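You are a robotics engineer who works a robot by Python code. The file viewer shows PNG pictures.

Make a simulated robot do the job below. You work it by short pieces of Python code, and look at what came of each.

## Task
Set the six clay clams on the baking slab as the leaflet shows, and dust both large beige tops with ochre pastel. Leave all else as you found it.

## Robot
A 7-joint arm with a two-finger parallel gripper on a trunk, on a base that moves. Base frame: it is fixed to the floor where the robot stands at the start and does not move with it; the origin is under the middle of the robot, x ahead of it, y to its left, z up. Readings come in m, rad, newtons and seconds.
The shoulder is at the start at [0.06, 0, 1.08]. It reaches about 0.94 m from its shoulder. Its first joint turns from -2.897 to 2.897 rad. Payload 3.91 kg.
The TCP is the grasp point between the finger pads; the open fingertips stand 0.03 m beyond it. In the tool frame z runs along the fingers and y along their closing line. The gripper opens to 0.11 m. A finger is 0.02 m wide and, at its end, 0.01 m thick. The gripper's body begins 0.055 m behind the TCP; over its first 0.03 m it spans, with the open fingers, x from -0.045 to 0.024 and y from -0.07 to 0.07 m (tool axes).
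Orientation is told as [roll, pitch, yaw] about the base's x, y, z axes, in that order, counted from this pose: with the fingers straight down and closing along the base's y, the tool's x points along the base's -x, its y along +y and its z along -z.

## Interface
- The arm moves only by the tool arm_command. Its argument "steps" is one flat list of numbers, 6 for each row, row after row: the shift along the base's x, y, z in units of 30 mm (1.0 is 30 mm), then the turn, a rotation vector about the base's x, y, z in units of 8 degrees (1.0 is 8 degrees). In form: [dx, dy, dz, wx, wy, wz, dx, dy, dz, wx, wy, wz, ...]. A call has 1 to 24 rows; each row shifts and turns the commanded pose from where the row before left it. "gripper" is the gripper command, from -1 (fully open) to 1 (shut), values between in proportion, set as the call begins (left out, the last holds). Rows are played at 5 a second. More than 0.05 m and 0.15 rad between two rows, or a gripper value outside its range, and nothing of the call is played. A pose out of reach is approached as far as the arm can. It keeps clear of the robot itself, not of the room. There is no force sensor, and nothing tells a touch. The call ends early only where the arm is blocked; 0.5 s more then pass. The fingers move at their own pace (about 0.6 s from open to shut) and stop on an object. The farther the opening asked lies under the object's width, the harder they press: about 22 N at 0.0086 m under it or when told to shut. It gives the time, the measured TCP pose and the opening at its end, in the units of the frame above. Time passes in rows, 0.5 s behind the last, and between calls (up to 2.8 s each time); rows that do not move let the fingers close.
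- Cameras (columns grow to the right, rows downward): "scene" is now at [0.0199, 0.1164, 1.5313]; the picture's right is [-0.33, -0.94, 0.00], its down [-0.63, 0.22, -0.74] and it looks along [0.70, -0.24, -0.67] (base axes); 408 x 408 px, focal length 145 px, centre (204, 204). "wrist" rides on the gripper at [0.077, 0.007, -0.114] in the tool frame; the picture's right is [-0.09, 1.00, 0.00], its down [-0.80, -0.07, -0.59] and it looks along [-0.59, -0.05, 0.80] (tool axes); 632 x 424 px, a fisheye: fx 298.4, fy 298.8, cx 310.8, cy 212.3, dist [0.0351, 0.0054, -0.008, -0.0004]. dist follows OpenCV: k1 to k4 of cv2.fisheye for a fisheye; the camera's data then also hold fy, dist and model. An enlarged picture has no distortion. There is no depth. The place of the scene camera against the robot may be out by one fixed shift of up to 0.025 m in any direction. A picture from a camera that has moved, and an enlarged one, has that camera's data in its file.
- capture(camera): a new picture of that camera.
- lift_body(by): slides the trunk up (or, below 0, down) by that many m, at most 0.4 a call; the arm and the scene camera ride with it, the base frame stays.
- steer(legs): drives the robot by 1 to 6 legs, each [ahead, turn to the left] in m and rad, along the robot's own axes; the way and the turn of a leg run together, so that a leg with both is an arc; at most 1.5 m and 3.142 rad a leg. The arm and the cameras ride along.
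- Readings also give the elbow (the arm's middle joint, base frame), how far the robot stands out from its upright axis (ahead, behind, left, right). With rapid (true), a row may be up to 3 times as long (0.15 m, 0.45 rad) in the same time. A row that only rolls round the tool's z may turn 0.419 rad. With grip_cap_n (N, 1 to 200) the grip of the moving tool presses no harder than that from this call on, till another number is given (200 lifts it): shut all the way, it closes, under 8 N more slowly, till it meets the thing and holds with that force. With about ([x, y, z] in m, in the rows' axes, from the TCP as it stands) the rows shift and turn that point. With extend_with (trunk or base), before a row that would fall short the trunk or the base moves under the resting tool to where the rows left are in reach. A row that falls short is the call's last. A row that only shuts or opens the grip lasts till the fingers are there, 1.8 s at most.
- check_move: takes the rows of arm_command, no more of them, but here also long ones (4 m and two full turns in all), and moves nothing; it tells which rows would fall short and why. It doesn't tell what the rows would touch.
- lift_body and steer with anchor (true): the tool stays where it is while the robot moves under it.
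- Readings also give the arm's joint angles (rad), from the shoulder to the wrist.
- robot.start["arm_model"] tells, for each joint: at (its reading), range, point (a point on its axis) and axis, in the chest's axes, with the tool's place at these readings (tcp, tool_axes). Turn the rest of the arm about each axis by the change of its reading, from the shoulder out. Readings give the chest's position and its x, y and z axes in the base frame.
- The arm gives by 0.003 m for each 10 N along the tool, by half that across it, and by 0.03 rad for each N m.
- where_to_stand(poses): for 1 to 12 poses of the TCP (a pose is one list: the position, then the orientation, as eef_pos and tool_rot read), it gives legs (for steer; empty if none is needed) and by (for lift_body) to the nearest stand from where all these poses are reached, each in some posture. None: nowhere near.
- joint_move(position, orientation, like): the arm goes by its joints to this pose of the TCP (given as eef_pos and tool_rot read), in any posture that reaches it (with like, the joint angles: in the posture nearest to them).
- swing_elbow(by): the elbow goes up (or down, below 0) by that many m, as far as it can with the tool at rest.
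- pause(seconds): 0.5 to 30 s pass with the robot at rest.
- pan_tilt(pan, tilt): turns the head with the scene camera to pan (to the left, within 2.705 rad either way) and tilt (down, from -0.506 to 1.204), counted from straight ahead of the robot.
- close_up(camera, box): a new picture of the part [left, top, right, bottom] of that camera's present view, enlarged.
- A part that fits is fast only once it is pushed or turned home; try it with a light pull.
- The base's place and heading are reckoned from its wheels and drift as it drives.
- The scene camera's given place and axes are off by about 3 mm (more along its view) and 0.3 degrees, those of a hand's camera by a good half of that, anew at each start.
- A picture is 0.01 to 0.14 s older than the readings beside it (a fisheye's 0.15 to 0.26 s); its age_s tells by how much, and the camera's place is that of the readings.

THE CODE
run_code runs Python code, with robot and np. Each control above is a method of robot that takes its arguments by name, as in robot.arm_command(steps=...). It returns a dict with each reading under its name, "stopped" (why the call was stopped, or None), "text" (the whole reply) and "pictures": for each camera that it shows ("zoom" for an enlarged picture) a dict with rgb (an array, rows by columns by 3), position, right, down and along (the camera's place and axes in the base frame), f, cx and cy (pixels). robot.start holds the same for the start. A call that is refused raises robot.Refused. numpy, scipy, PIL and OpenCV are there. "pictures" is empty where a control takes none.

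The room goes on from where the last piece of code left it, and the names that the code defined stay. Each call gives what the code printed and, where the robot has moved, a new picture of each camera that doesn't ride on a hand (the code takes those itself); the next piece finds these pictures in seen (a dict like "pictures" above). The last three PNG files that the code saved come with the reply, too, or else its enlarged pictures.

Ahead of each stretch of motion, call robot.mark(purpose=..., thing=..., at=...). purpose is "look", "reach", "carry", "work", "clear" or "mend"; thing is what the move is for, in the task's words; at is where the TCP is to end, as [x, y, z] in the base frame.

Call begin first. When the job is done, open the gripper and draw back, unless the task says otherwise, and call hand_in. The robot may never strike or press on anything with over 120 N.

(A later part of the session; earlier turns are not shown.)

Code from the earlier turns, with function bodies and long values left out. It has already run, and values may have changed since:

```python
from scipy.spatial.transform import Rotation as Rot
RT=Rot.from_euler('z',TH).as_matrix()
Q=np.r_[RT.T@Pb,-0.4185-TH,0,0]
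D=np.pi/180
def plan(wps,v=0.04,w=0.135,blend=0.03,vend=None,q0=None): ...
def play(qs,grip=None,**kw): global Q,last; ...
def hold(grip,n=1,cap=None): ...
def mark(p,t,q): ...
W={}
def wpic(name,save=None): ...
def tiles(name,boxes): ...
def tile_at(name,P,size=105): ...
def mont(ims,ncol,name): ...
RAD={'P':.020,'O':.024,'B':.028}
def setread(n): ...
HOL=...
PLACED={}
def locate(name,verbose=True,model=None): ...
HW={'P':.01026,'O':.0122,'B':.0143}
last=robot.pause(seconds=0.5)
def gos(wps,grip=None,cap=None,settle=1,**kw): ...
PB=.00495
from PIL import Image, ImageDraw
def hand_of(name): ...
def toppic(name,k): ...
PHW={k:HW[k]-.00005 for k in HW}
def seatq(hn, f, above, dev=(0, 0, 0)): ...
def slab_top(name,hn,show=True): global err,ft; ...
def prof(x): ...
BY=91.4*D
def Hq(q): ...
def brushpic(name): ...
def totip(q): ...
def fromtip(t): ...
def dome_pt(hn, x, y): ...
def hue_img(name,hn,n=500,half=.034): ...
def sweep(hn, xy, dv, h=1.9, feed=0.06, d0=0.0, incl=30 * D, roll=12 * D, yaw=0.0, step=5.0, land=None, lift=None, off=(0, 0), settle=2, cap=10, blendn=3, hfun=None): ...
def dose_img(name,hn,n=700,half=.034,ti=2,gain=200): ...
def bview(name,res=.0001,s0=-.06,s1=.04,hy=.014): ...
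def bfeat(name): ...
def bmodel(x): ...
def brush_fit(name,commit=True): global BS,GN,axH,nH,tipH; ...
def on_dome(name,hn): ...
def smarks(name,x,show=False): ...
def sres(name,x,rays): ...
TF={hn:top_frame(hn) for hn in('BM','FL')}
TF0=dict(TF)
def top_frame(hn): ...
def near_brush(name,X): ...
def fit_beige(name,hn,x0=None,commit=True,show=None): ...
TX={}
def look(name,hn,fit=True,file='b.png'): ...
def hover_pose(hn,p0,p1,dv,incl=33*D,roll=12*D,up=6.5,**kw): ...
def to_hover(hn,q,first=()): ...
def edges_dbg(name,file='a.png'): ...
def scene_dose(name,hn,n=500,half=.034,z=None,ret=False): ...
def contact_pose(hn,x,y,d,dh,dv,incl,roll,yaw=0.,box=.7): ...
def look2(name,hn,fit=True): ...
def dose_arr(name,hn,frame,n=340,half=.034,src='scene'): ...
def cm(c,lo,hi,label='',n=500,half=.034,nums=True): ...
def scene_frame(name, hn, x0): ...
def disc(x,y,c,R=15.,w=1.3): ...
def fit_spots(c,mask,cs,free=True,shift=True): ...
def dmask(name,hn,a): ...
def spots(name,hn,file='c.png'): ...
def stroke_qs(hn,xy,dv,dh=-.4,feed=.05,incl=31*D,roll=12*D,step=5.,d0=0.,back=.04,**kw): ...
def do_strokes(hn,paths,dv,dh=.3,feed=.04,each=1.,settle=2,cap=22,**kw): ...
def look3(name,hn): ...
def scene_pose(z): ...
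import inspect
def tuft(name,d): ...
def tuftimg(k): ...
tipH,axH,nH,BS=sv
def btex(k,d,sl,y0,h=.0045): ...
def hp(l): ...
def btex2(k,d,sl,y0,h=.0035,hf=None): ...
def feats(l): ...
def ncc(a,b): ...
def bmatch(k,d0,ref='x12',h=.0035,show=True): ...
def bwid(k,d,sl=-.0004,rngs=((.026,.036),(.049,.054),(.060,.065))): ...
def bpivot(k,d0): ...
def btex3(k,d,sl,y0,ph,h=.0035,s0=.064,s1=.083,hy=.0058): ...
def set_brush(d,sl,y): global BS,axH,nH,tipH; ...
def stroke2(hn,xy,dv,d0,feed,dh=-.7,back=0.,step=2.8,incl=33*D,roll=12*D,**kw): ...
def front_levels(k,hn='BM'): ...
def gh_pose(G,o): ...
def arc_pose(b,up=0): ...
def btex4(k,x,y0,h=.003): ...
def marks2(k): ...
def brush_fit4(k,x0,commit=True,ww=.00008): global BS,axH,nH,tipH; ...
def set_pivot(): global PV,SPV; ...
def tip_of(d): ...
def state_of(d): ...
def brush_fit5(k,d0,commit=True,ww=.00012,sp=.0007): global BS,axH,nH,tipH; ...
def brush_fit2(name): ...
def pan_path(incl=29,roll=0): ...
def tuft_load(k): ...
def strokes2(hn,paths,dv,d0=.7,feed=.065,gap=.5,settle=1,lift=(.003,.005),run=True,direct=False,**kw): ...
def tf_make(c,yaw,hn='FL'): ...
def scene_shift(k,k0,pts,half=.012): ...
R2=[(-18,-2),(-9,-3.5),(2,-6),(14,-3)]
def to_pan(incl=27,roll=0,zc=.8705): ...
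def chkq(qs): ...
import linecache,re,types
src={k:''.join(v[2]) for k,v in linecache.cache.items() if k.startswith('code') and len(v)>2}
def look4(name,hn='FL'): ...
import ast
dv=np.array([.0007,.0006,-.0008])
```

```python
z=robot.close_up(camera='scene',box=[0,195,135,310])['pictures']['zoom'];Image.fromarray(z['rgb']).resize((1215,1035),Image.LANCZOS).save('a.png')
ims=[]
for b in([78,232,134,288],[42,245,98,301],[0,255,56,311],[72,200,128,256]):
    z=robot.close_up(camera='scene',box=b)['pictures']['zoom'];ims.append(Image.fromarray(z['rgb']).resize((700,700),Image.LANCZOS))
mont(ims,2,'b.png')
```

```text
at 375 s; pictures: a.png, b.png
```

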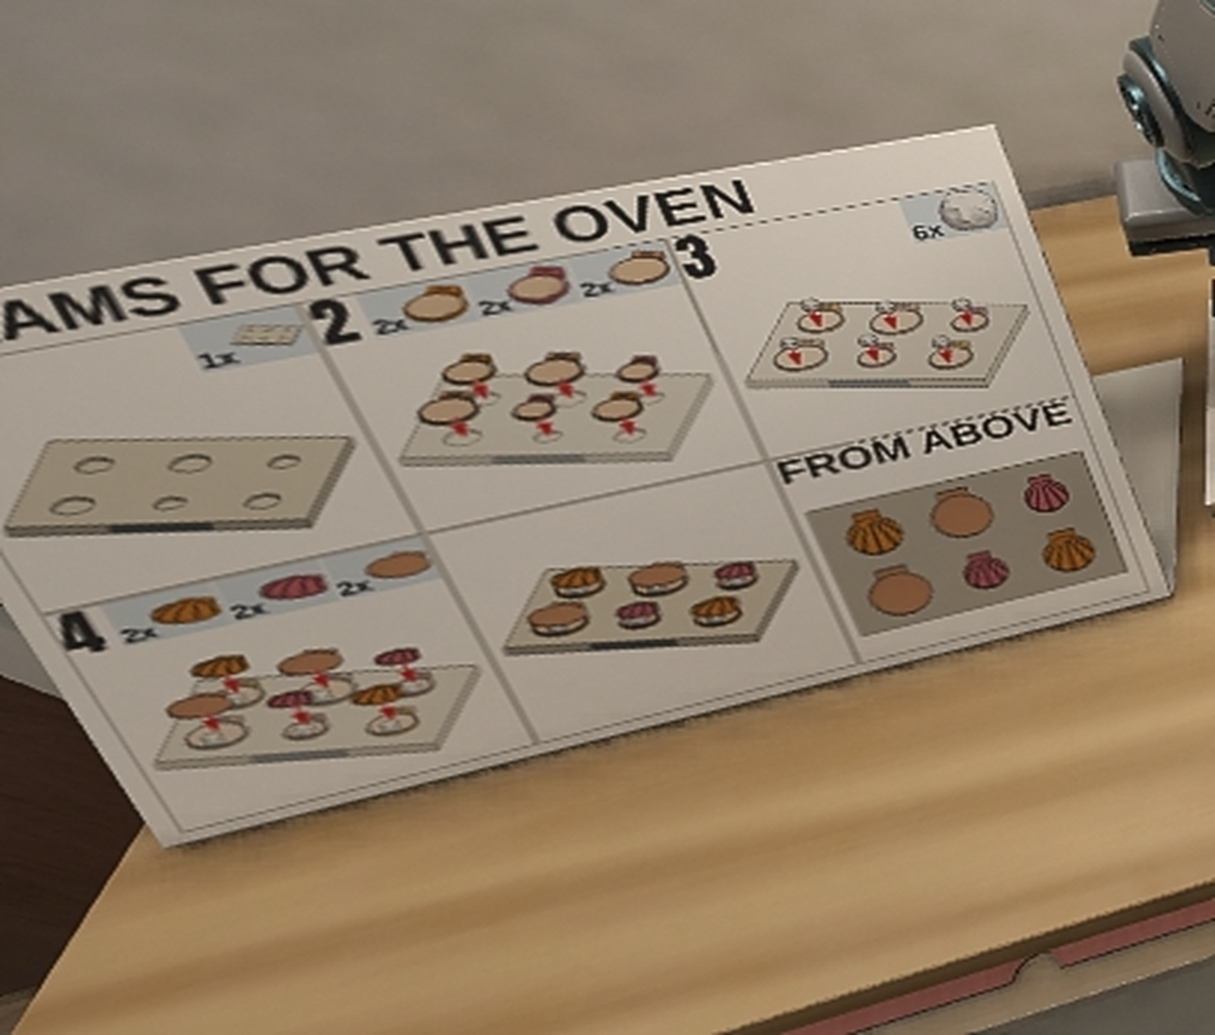

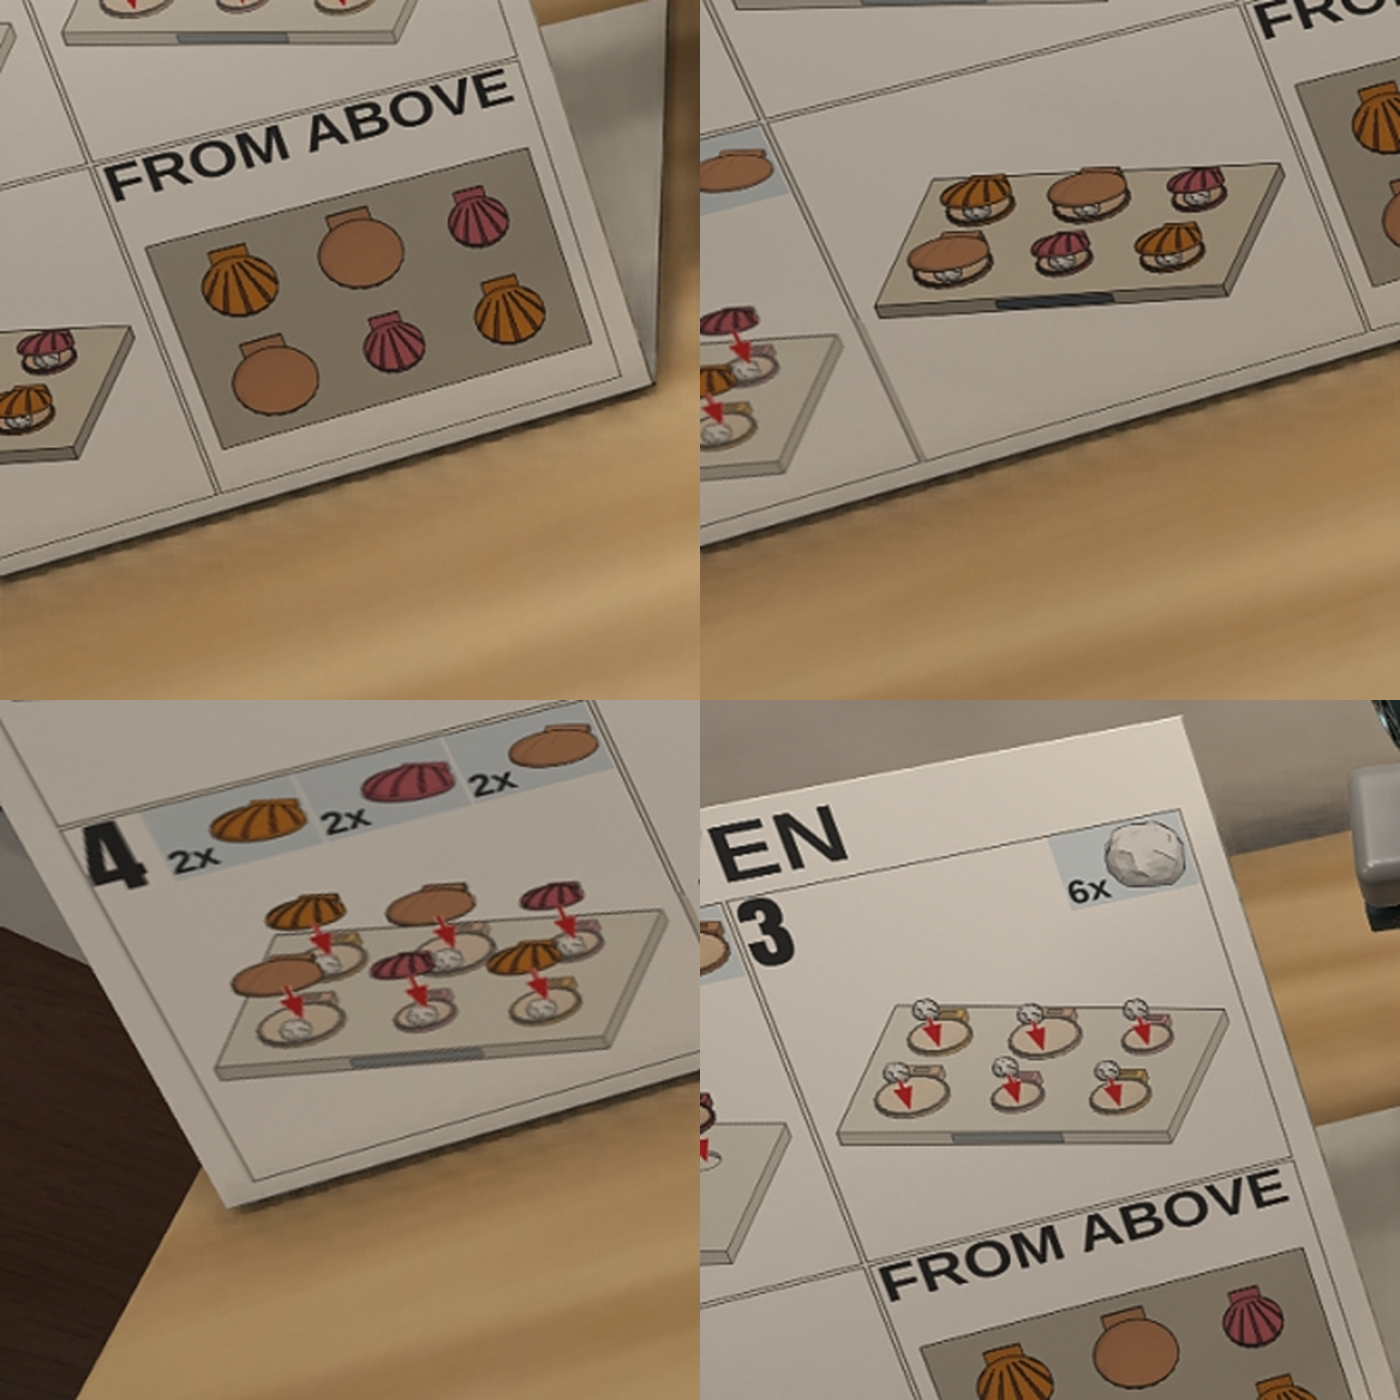

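```python
tilt=8*D;o=np.array([BY,45*D-BS[0]-tilt,0]);qd=np.r_[0,0,0,o];H=Hq(qd)
low=min((H@np.array([x,0,-.0312]))[2] for x in(-.01,.01))
qd[:2]=np.array([.8815,-.325])-(H@tipH)[:2];qd[2]=.855+.0035-low
print(qd,(o/D),totip(qd)[:3],qd[:3]+H@PV,qd[:3]+H@(tipH-.17*axH))
t0=totip(Q);b=totip(qd)
wp=[np.r_[t0[0]+.004,t0[1]-.014,.93,t0[3:]],np.r_[.745,.10,.948,20*D,-16*D,9*D],np.r_[.865,-.28,.915,86*D,o[1]-D,0],b+[0,0,.022,0,0,0],b+[0,0,.008,0,0,0]]
qs=[fromtip(t) for t in plan(wp,q0=t0,v=.04,w=.13,blend=.03)]+[qd+[0,0,.003,0,0,0],qd,qd]
for q in qs:
    H=Hq(q);print(q[:3].round(4),(q[3:]/D).round(0),'tip',totip(q)[:3].round(4),'maxu %.3f'%max((q[:3]+H@np.array(p))[0] for p in[tipH-.17*axH,(0,.072,.1),(.045,-.072,.1),(0,-.06,.25),(.06,0,.25),(.045,-.045,.3)]))
chkq(qs)
for k in['w1','w2','w3','z0']:
    print(k,(RT.T@np.array(W[k]['r']['eef_pos'])-W[k]['Q'][:3]).round(4))
```

```text
[ 0.8796 -0.2427  0.8903  1.5952  0.0724  0.    ] [91.4     4.1461  0.    ] [ 0.8815 -0.325   0.8598] [ 0.8795 -0.2365  0.8723] [ 0.8774 -0.1567  0.8835]
[0.7638 0.2746 0.9621] [  0. -21.  12.] tip [0.7024 0.2823 0.8998] maxu 0.844
[0.7661 0.2665 0.9791] [  0. -21.  12.] tip [0.7047 0.2742 0.9169] maxu 0.847
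[0.775  0.238  0.9942] [  3. -21.  12.] tip [0.7124 0.242  0.9328] maxu 0.856
[0.7848 0.2065 0.997 ] [  7. -19.  11.] tip [0.7209 0.2052 0.9367] maxu 0.866
[0.794  0.1752 0.9996] [ 12. -18.  10.] tip [0.7293 0.1684 0.9407] maxu 0.874
[0.8028 0.1441 1.0023] [ 16. -17.  10.] tip [0.7378 0.1316 0.9446] maxu 0.882
[0.8118 0.1137 1.0028] [ 21. -16.   9.] tip [0.7471 0.0948 0.9466] maxu 0.889
[0.8218 0.0854 0.9986] [ 27. -14.   8.] tip [0.7581 0.0586 0.9444] maxu 0.896
[0.8309 0.0575 0.9933] [ 33. -12.   7.] tip [0.7695 0.0225 0.9413] maxu 0.901
[0.839  0.0293 0.988 ] [ 40. -10.   6.] tip [ 0.7809 -0.0136  0.9381] maxu 0.913
[0.8461 0.0008 0.9826] [46. -8.  5.] tip [ 0.7923 -0.0497  0.935 ] maxu 0.926
[ 0.8521 -0.0282  0.9771] [52. -7.  5.] tip [ 0.8037 -0.0858  0.9319] maxu 0.936
[ 0.8572 -0.0579  0.9716] [59. -5.  4.] tip [ 0.8151 -0.1219  0.9287] maxu 0.943
[ 0.8614 -0.0884  0.9661] [65. -3.  3.] tip [ 0.8265 -0.158   0.9256] maxu 0.948
[ 0.8649 -0.1197  0.9605] [71. -1.  2.] tip [ 0.8379 -0.1941  0.9225] maxu 0.950
[ 0.8677 -0.152   0.9548] [77.  1.  1.] tip [ 0.8493 -0.2302  0.9193] maxu 0.950
[ 0.8703 -0.1853  0.9482] [84.  2.  0.] tip [ 0.8607 -0.2661  0.9152] maxu 0.948
[ 0.8746 -0.2172  0.9321] [88.  4.  0.] tip [ 0.872  -0.2992  0.9008] maxu 0.948
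[ 0.8789 -0.2392  0.9125] [91.  4.  0.] tip [ 0.8802 -0.3214  0.8819] maxu 0.950
[ 0.8796 -0.2427  0.8983] [91.  4.  0.] tip [ 0.8815 -0.325   0.8678] maxu 0.950
[ 0.8796 -0.2427  0.8933] [91.  4.  0.] tip [ 0.8815 -0.325   0.8628] maxu 0.950
[ 0.8796 -0.2427  0.8903] [91.  4.  0.] tip [ 0.8815 -0.325   0.8598] maxu 0.950
[ 0.8796 -0.2427  0.8903] [91.  4.  0.] tip [ 0.8815 -0.325   0.8598] maxu 0.950
every row is in reach
w1 [ 0.0034 -0.0015 -0.0005]
w2 [ 0.0029 -0.002  -0.001 ]
w3 [ 0.0032 -0.0019 -0.0012]
z0 [ 0.0018 -0.0024 -0.0012]
at 375 s; pictures: scene
```

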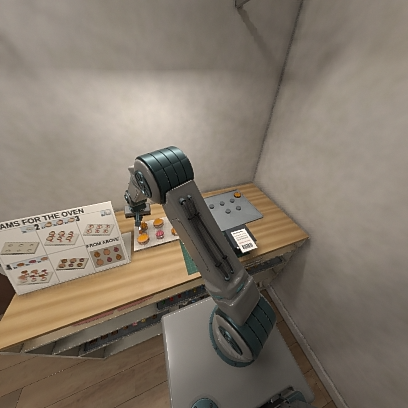

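```python
qd[:2]+=[-.002,.0015];b=totip(qd)
wp=[np.r_[t0[0]+.004,t0[1]-.014,.93,t0[3:]],np.r_[.745,.10,.948,20*D,-16*D,9*D],np.r_[.865,-.28,.915,86*D,o[1]-D,0],b+[0,0,.022,0,0,0],b+[0,0,.008,0,0,0]]
qs=[fromtip(t) for t in plan(wp,q0=t0,v=.04,w=.13,blend=.03)]+[qd+[0,0,.003,0,0,0],qd,qd]
mark('carry','brush',qd);play(qs,grip_cap_n=22)
brushpic('zE');brush_fit5('zE',33.5)
print('read',RT.T@np.array(last['eef_pos'])-Q[:3])
z=robot.close_up(camera='scene',box=[196,170,266,240])['pictures']['zoom']
mont([Image.fromarray(W['zE']['rgb']).resize((1043,700),Image.LANCZOS).crop((170,0,870,700)),Image.fromarray(z['rgb']).resize((700,700),Image.LANCZOS)],2,'a.png')
```

```text
t 379.9 cmd [ 0.8776 -0.2412  0.8903] [91.4  4.1  0. ] | meas-cmd mm [ 0.2 -1.3  0.6] rot mrad [ 0.4 -2.   4.9] grip 0.0108 stopped None
   joints [0.422, 1.201, 0.255, 0.75, -0.328, 1.196, -1.808] elbow [ 0.5464 -0.1414  1.1818] chest z 1.0801
zE pivot 34.85 slide 0.12 up 7.92 y -0.17 ref x12 corr 0.83 res [-0.9  0.8  1.6  0.6 -3.3] tip [-80.1   0.  -35.7]
read [ 0.0002 -0.0013  0.0006]
at 380 s; pictures: scene, a.png
```

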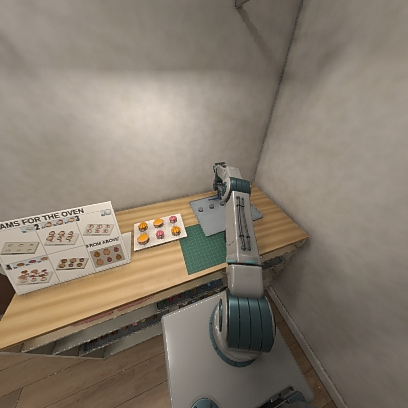

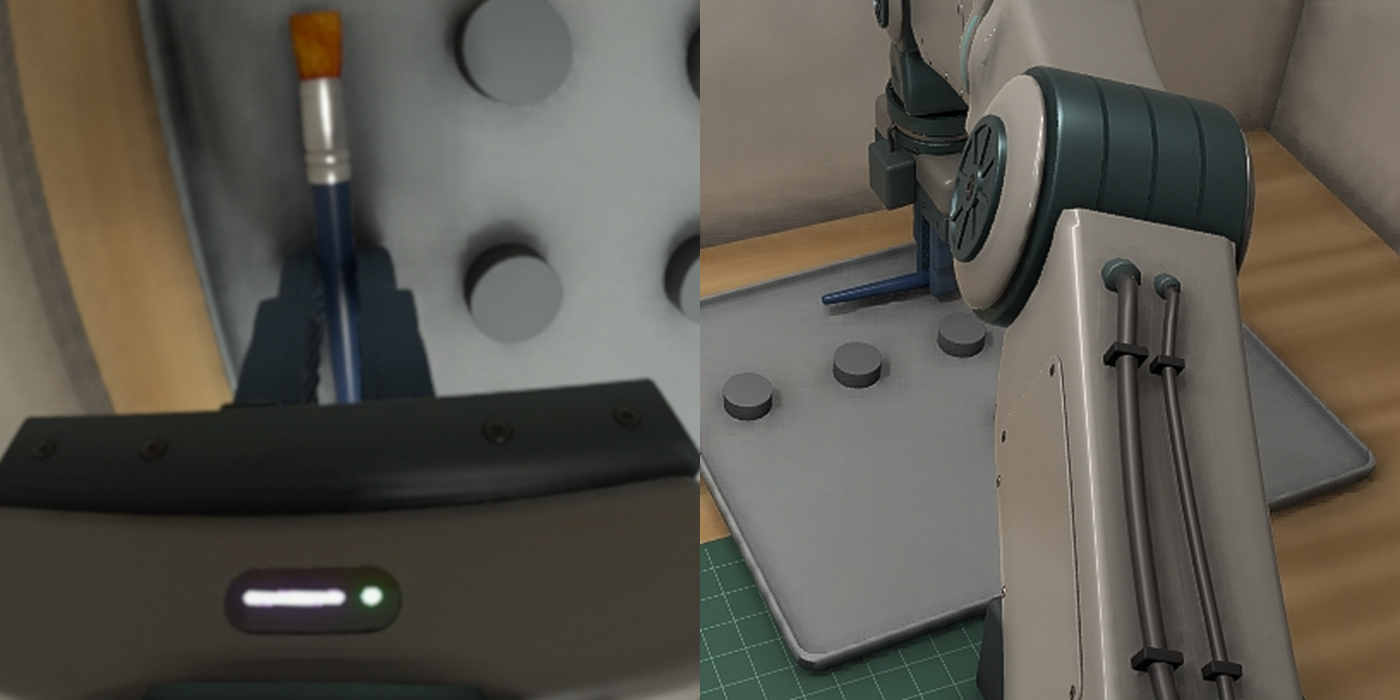

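```python
q=Q.copy();q[2]-=.0027
play([Q.copy(),q],grip_cap_n=22)
mark('clear','brush',q);hold(.018,3)
wpic('zF')
z=robot.close_up(camera='scene',box=[196,170,266,240])['pictures']['zoom']
mont([Image.fromarray(W['zF']['rgb']).resize((1043,700),Image.LANCZOS).crop((170,0,870,700)),Image.fromarray(z['rgb']).resize((700,700),Image.LANCZOS)],2,'a.png')
print(PLACED,PHW,HW)
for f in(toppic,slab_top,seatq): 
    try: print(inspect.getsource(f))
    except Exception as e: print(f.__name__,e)
```

```text
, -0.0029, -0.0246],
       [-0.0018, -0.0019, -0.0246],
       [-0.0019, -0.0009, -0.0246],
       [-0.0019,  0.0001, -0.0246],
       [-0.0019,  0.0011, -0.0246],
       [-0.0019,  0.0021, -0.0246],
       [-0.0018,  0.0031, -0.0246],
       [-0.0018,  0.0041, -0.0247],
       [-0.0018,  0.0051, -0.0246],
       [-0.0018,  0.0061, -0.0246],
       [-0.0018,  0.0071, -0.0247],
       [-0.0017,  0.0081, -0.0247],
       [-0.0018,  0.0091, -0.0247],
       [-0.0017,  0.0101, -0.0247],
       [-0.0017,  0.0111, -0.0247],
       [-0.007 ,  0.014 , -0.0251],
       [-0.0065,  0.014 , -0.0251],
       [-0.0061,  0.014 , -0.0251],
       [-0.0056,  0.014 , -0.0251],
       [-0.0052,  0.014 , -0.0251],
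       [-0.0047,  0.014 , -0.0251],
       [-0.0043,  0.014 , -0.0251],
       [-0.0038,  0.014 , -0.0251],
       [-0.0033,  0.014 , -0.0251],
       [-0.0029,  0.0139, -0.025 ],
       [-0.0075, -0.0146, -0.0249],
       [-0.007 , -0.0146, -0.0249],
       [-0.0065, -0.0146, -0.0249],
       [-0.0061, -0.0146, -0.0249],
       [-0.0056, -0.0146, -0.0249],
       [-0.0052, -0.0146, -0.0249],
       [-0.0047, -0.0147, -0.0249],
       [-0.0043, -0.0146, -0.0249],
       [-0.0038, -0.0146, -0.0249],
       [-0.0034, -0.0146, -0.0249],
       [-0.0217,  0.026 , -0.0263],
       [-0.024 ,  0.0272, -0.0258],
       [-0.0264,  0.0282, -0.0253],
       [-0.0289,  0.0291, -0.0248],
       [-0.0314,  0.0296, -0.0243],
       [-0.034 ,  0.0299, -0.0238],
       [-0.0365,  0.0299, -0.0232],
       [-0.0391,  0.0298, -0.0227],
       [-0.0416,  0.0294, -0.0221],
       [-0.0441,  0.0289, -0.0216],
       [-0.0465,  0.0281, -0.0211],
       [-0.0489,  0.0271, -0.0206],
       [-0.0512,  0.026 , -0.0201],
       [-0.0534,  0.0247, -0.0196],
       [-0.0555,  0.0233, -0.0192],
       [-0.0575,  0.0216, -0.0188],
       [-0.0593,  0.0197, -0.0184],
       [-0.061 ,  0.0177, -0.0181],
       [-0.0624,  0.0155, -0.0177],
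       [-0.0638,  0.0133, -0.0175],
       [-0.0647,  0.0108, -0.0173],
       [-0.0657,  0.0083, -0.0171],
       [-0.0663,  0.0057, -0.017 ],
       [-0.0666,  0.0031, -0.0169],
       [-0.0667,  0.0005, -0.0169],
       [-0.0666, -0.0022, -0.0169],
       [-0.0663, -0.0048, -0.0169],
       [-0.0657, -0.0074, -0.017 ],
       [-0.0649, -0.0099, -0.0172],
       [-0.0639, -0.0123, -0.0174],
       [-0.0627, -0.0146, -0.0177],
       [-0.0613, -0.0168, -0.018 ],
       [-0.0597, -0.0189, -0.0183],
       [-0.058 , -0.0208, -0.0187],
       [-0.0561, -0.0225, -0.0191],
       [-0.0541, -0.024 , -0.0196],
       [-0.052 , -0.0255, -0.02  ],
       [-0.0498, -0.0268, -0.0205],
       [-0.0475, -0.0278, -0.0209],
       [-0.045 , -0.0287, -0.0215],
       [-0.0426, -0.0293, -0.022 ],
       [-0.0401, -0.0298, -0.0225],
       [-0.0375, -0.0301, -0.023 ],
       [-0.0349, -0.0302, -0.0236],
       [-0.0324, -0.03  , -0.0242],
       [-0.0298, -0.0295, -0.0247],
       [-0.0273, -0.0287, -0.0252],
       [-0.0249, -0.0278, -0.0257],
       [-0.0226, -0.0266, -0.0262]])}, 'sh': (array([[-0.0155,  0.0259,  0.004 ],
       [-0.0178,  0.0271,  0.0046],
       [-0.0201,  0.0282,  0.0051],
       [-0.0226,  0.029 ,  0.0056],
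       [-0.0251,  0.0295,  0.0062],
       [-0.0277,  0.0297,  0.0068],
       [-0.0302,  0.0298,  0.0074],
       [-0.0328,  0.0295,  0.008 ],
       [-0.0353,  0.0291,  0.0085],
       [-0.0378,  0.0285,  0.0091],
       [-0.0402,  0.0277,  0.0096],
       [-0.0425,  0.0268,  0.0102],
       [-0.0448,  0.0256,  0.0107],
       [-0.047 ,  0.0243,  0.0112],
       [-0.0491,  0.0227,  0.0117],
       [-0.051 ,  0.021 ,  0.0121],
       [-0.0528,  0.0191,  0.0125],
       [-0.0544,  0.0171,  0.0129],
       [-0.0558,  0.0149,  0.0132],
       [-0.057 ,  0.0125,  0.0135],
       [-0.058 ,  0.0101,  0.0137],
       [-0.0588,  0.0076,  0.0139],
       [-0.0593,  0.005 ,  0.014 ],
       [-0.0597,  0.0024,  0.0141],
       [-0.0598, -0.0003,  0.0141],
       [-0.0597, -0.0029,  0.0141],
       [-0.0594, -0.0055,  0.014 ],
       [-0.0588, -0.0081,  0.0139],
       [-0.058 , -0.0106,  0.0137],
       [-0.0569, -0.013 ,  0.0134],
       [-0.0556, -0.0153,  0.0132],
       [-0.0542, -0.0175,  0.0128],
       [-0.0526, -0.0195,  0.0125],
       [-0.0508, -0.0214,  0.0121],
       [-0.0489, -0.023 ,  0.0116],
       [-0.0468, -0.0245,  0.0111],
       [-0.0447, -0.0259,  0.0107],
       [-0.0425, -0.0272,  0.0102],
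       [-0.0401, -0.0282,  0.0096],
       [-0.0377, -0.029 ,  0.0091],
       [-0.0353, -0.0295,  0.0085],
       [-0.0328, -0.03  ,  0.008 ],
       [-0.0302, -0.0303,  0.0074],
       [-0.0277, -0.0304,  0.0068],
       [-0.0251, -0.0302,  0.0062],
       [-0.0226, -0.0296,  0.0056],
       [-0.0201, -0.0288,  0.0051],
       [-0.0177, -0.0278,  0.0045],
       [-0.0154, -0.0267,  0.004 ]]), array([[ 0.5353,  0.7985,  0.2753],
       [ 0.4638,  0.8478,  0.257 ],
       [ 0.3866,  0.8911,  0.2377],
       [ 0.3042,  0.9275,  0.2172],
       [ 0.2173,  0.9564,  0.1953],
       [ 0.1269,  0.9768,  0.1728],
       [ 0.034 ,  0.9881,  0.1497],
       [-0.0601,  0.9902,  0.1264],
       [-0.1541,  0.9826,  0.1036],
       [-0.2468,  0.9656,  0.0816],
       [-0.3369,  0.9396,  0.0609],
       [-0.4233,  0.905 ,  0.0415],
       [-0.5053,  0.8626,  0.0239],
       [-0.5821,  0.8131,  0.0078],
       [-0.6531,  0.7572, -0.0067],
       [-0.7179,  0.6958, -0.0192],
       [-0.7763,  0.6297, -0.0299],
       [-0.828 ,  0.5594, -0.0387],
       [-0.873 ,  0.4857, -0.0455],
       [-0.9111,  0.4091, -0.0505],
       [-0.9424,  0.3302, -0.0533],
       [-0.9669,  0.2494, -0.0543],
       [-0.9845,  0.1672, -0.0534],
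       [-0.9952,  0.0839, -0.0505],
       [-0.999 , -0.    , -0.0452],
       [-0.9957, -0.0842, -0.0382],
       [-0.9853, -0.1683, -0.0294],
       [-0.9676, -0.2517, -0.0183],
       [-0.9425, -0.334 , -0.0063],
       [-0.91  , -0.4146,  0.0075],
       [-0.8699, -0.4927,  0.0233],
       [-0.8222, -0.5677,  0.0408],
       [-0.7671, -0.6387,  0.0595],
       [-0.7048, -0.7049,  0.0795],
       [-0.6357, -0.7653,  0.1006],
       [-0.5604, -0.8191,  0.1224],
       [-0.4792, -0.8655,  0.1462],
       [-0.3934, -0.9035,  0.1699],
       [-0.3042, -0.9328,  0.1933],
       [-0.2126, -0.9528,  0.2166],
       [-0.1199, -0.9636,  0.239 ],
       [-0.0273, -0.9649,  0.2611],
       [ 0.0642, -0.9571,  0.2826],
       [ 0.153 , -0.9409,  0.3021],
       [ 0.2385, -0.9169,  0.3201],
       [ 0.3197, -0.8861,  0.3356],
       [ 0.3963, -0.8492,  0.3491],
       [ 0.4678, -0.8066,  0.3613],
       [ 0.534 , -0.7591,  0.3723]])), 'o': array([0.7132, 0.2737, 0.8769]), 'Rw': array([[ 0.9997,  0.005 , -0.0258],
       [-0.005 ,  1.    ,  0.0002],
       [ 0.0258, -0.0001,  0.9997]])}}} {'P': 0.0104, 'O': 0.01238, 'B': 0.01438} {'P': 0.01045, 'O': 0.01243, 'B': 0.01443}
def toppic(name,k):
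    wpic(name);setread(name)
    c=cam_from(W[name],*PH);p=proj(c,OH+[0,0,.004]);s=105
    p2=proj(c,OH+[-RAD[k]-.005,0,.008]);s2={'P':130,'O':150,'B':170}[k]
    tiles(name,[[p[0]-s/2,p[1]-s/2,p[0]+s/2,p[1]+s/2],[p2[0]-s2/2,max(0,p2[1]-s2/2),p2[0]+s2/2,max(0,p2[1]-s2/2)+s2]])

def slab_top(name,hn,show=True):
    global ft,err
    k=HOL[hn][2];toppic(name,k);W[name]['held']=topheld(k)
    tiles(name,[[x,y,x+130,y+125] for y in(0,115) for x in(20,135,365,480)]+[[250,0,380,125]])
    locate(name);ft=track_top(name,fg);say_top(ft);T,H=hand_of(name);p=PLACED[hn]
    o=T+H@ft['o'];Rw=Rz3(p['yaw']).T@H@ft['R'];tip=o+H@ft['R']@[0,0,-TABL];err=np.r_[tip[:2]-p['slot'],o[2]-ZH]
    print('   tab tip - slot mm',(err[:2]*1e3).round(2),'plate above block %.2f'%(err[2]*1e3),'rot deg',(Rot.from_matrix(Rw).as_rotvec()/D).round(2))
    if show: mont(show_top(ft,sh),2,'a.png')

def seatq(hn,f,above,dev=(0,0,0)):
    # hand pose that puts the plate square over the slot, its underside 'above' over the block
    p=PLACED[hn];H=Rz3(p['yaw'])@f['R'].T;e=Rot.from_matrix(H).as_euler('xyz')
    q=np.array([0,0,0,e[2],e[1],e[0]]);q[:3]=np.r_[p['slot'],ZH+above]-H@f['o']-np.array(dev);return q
at 381 s; pictures: scene, a.png
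```

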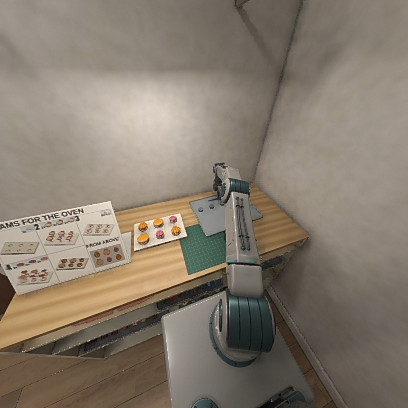

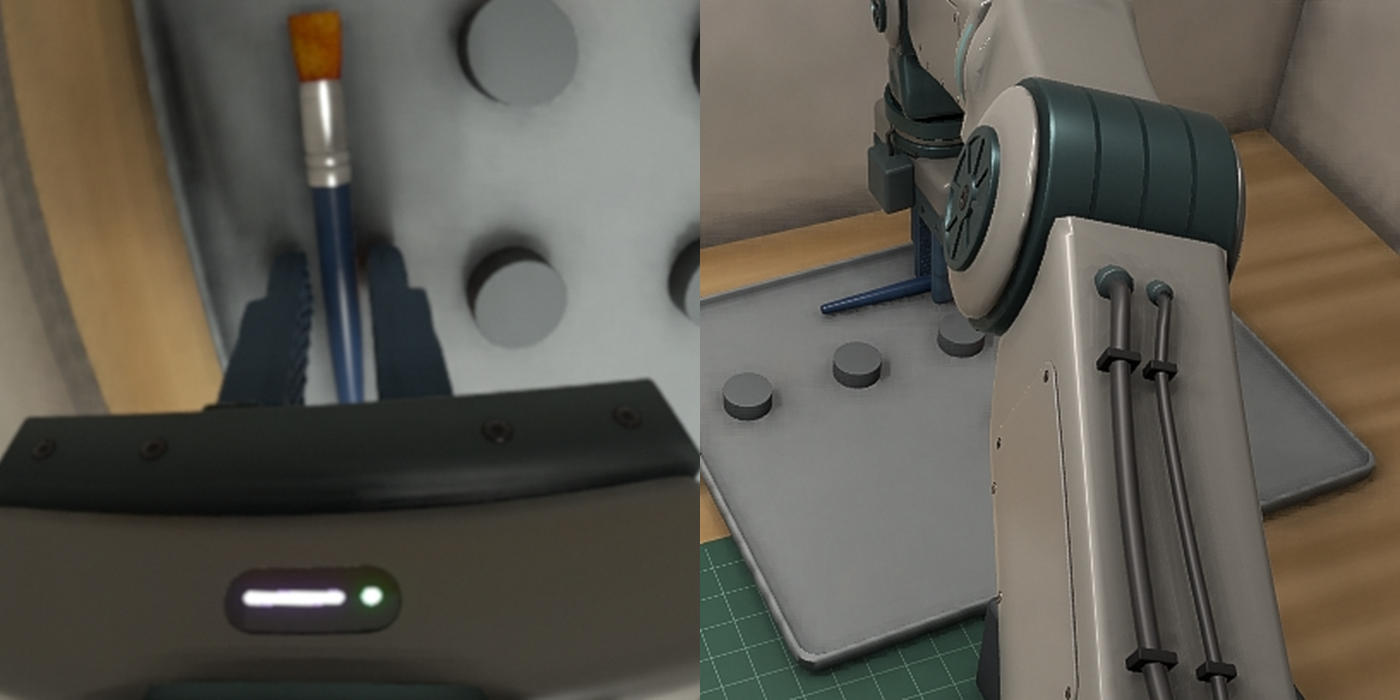

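```python
for hn,p in PLACED.items(): print(hn,{k:(np.round(v,4).tolist() if np.size(v)<5 and not isinstance(v,(dict,tuple)) else '..') for k,v in p.items() if k not in('sh',)},HOL[hn])
print(TF['BM'],TF0['BM'],RAD)
for k,s in src.items():
    for l in s.split('\n'):
        if re.search(r'(^|[;])(RAD|HW|HOL|OH|ZH|SLOT|BLK|RB|HB)\w*=',l): print(k,l[:260])
ims=[]
for b in([132,192,198,258],[150,207,178,235]):
    z=robot.close_up(camera='scene',box=b)['pictures']['zoom'];ims.append(Image.fromarray(z['rgb']).resize((800,800),Image.LANCZOS))
mont(ims,2,'a.png')
print([ (k,int(k[4:])) for k,s in src.items() if 'def fit_beige' in s]);
for k,s in src.items():
    if 'def fit_beige' in s or 'def locate' in s:
        for nd in ast.parse(s).body:
            if isinstance(nd,ast.FunctionDef) and nd.name=='fit_beige': fb=ast.get_source_segment(s,nd)
try: print(fb)
except Exception as e: print(e)
```

```text
Traceback (most recent call last):
  File "code214", line 1, in <module>
    for hn,p in PLACED.items(): print(hn,{k:(np.round(v,4).tolist() if np.size(v)<5 and not isinstance(v,(dict,tuple)) else '..') for k,v in p.items() if k not in('sh',)},HOL[hn])
                                             ~~~~~~~~^^^^^
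numpy._core._exceptions._UFuncOutputCastingError: Cannot cast ufunc 'multiply' output from dtype('float64') to dtype('bool') with casting rule 'same_kind'
at 381 s; pictures: none, as the robot has not moved
```

```python
for hn,p in PLACED.items(): print(hn,{k:(v if not isinstance(v,(dict,tuple)) and np.size(v)<5 else '..') for k,v in p.items() if k not in('sh',)},HOL[hn])
print(TF['BM'],TF0['BM'],RAD)
for k,s in src.items():
    for l in s.split('\n'):
        if re.search(r'(^|[;])(RAD|HW|HOL|OH|ZH|SLOT|BLK|RB|HB)\w*=',l): print(k,l[:260])
ims=[]
for b in([132,192,198,258],[150,207,178,235]):
    z=robot.close_up(camera='scene',box=b)['pictures']['zoom'];ims.append(Image.fromarray(z['rgb']).resize((800,800),Image.LANCZOS))
mont(ims,2,'a.png')
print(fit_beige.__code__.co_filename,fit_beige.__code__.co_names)
for k,s in src.items():
    if 'def fit_beige' in s:
        for nd in ast.parse(s).body:
            if isinstance(nd,ast.FunctionDef) and nd.name=='fit_beige': fb=ast.get_source_segment(s,nd)
try: print(fb)
except Exception as e: print(e)
```

```text
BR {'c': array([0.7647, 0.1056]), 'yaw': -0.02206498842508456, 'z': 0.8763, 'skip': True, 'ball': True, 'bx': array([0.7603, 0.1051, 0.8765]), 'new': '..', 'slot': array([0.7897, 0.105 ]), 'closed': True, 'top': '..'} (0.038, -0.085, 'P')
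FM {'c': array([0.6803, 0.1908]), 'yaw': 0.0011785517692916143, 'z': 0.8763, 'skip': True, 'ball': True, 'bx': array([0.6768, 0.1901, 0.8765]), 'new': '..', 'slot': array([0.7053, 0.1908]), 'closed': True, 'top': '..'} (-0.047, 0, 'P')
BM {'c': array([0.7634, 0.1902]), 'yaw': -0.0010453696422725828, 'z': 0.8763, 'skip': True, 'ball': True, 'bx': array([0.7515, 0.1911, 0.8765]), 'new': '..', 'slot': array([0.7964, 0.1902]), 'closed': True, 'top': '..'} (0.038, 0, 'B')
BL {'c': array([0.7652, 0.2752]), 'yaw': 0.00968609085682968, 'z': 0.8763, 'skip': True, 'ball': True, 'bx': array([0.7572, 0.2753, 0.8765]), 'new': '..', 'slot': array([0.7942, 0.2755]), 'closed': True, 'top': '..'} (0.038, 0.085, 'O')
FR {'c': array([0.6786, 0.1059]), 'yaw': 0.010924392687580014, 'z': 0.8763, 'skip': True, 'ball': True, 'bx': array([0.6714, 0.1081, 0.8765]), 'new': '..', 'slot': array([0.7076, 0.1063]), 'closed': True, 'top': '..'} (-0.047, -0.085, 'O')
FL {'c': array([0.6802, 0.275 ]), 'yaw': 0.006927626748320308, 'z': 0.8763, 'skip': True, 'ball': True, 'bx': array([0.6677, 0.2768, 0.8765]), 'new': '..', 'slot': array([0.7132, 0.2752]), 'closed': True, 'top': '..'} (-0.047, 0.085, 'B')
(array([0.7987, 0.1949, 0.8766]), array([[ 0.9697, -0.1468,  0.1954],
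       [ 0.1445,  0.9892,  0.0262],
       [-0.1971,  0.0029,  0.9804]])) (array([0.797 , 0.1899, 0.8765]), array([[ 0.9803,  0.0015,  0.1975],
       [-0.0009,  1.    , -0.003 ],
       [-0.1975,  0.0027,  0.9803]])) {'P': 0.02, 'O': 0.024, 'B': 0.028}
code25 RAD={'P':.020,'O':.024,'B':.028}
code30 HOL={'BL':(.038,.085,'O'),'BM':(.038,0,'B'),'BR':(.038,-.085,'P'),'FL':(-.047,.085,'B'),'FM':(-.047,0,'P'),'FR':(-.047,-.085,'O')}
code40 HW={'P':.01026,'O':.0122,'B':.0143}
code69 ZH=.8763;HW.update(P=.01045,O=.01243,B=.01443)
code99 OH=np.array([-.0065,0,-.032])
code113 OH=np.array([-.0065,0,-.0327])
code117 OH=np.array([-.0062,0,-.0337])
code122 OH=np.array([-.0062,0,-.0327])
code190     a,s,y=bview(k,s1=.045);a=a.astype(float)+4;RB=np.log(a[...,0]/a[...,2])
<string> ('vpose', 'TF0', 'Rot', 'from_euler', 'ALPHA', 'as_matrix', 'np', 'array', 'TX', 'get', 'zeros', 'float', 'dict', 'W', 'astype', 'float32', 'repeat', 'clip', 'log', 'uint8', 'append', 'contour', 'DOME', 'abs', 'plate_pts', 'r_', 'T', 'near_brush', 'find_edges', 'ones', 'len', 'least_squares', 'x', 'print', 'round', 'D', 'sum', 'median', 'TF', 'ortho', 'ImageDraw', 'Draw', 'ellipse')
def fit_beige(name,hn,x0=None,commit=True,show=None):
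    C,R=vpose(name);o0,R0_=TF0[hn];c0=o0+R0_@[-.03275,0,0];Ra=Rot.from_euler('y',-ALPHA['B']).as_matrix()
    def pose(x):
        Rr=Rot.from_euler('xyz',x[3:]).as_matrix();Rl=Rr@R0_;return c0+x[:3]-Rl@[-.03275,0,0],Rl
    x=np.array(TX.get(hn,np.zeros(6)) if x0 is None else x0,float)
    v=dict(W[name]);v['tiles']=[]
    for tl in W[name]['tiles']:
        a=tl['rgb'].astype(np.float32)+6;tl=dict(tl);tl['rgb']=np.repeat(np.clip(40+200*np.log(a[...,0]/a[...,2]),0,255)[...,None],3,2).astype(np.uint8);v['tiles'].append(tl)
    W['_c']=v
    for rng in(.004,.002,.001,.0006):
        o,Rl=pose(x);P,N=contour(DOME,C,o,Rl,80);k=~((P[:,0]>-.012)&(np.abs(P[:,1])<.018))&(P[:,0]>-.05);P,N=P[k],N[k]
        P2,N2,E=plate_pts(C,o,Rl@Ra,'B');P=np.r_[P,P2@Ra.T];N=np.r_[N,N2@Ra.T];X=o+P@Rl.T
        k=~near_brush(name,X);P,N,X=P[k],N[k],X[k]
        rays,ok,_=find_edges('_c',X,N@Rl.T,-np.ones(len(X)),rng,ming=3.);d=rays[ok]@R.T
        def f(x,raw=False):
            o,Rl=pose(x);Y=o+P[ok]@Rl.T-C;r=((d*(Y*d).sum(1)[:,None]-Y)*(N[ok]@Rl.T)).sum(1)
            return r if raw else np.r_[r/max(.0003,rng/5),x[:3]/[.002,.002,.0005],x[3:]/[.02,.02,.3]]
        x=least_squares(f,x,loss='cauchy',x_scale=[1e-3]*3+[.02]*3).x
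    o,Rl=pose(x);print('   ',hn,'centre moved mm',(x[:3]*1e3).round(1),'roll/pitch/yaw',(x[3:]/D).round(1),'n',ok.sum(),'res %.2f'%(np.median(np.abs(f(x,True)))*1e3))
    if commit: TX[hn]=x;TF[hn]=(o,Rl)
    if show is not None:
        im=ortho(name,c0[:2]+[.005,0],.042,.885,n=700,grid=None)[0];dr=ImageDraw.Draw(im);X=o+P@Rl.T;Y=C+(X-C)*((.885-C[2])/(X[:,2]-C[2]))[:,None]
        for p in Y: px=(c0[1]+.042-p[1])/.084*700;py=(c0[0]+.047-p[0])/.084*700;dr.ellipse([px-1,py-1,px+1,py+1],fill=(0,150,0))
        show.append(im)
at 381 s; pictures: a.png
```

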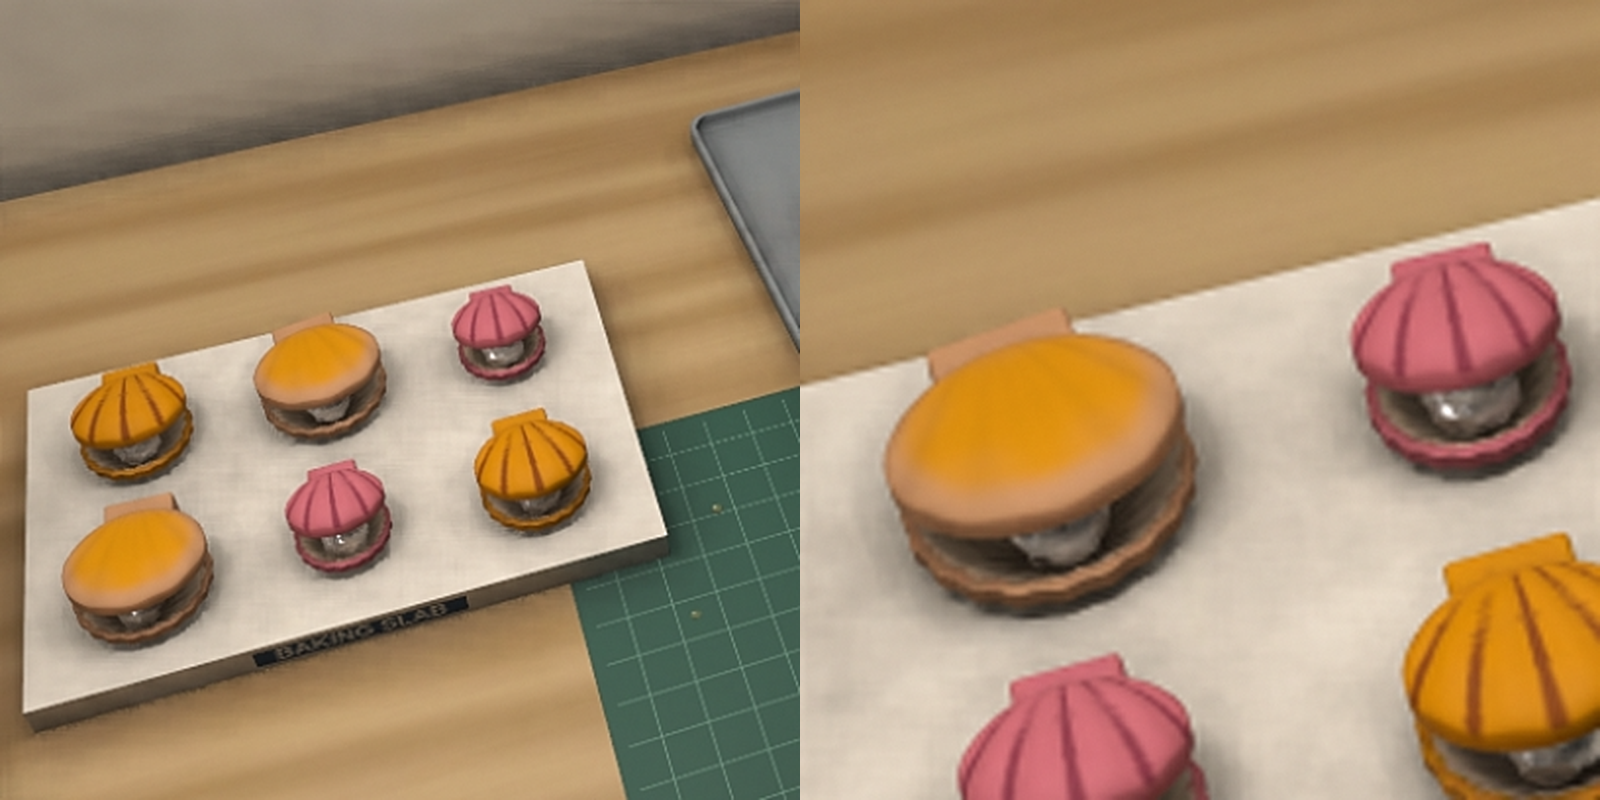

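```python
q1=Q.copy();q1[2]+=.035
qh=np.array([.8053-.001,.1905,.925,0,0,0])
wps=[q1,[.865,-.17,.965,78*D,2*D,0],[.815,.15,.962,8*D,0,0],qh+[0,0,.02,0,0,0],qh]
qs=plan(wps,blend=.03);qs+=[qs[-1]]
for q in qs: print(q[:3].round(4),(q[3:]/D).round(0))
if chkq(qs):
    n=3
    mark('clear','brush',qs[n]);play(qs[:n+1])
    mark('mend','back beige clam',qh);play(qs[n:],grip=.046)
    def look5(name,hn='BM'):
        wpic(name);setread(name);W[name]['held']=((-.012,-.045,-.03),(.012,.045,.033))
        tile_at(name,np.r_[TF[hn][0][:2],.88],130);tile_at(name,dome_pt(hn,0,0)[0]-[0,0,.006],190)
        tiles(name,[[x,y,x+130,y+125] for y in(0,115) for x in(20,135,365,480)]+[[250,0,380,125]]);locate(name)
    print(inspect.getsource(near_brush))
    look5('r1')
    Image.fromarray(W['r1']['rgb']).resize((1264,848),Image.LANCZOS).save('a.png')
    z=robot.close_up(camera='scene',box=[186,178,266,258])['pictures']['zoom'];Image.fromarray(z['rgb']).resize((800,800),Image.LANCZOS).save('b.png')
```

```text
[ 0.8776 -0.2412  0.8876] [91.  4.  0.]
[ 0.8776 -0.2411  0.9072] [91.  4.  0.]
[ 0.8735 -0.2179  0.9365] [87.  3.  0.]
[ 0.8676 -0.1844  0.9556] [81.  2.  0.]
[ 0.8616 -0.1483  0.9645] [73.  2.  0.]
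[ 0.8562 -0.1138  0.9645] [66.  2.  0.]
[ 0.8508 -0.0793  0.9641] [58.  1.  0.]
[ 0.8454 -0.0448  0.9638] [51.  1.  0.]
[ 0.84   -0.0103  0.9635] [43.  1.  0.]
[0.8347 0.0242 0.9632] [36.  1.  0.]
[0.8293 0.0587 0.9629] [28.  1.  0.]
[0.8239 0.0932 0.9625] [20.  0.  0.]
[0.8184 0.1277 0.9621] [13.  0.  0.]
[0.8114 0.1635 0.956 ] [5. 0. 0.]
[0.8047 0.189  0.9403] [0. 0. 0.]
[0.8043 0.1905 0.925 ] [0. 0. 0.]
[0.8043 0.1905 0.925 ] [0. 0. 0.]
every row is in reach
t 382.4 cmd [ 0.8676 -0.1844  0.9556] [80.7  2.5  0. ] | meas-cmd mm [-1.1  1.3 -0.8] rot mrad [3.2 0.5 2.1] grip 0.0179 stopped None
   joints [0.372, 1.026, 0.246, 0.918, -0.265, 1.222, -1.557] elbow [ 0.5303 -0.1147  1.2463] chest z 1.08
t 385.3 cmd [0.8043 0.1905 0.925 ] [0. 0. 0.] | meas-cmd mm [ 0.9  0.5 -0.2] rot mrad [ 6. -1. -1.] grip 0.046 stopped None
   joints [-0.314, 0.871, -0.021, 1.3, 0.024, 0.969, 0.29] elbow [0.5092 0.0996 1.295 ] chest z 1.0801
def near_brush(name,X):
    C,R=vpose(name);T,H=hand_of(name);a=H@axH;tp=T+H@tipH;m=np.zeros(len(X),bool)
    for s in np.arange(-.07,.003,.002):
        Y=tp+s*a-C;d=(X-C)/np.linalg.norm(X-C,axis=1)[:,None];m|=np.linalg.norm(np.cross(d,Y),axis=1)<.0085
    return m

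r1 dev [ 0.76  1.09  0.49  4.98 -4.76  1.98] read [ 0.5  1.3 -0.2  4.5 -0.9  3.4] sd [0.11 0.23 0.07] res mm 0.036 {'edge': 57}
at 385 s; pictures: scene, a.png, b.png
```

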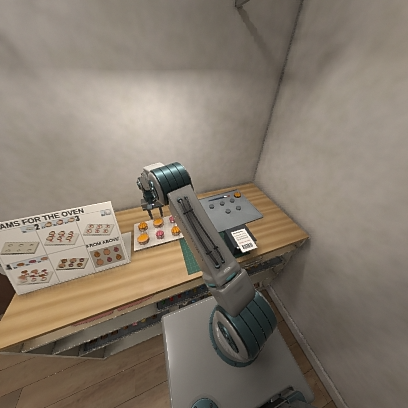

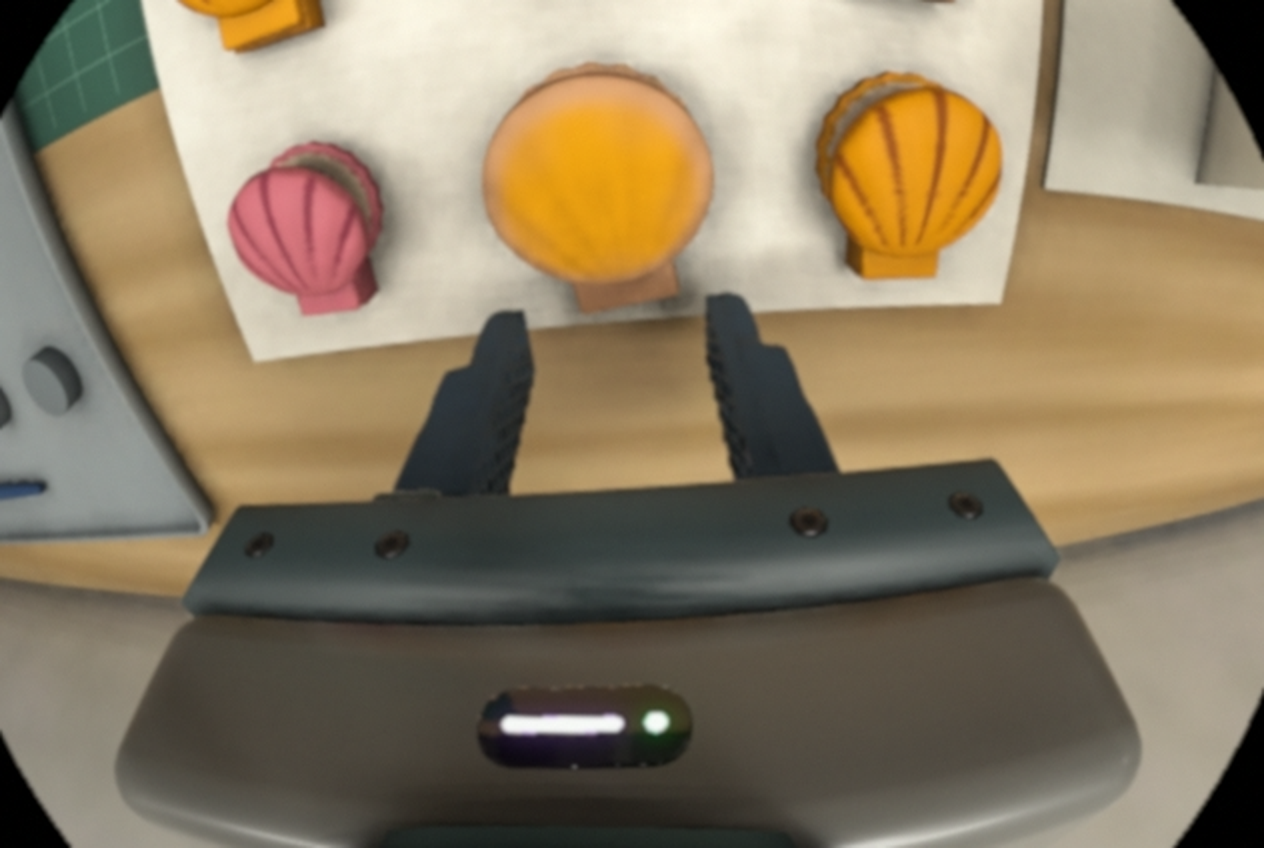

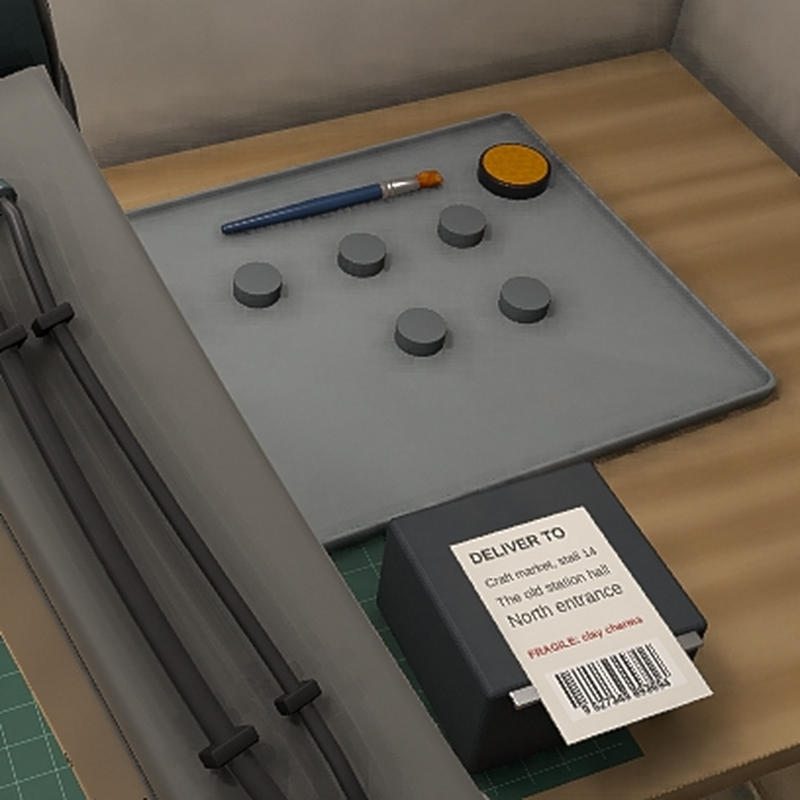

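```python
def near_brush(name,X): return np.zeros(len(X),bool)
sh_=[];fit_beige('r1','BM',show=sh_);print(TF['BM'])
T,H=hand_of('r1');dvh=T-Q[:3];print(dvh*1e3)
o_,Rl_=TF['BM'];print('plate corners',[(o_+Rot.from_euler('z',TX['BM'][5]).as_matrix()@[sx*PB,sy*.0144,0])[:2].round(4).tolist() for sx in(-1,1) for sy in(1,-1)])
qp=np.r_[np.array([.8053,.19045,.8727+.0312])-dvh,0,0,0]
mark('mend','back beige clam',qp);gos([qp],v=.009,settle=1)
look5('r2');T,H=hand_of('r2');print('tips centre',(T+H@[0,-.0003,-.0312]).round(4));fit_beige('r2','BM',commit=False)
mont([sh_[0],Image.fromarray(W['r2']['tiles'][0]['rgb']).resize((700,700),Image.LANCZOS)],2,'a.png')
```

```text
BM centre moved mm [1.9 0.  0. ] roll/pitch/yaw [-0.  -0.1  8.8] n 83 res 0.06
(array([0.7986, 0.1949, 0.8766]), array([[ 0.9693, -0.1517,  0.1934],
       [ 0.1493,  0.9884,  0.027 ],
       [-0.1953,  0.0027,  0.9807]]))
[0.755  1.0884 0.4856]
plate corners [[0.7915, 0.2084], [0.7959, 0.1799], [0.8012, 0.2099], [0.8057, 0.1814]]
t 386.6 cmd [0.8045 0.1894 0.9034] [0. 0. 0.] | meas-cmd mm [-0.6 -2.3  0.1] rot mrad [ 6. -1.  0.] grip 0.046 stopped None
   joints [-0.311, 0.899, -0.019, 1.312, 0.024, 0.929, 0.286] elbow [0.5101 0.0986 1.2856] chest z 1.0801
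r2 dev [-0.14  0.88  1.19  4.46 -4.29  5.72] read [-0.3  0.1  0.6  4.3 -1.5  4.6] sd [0.12 0.22 0.09] res mm 0.029 {'edge': 38}
tips centre [0.8045 0.1901 0.8734]
    BM centre moved mm [1.9 0.1 0. ] roll/pitch/yaw [-0.  -0.1  8.8] n 84 res 0.04
at 387 s; pictures: scene, a.png
```

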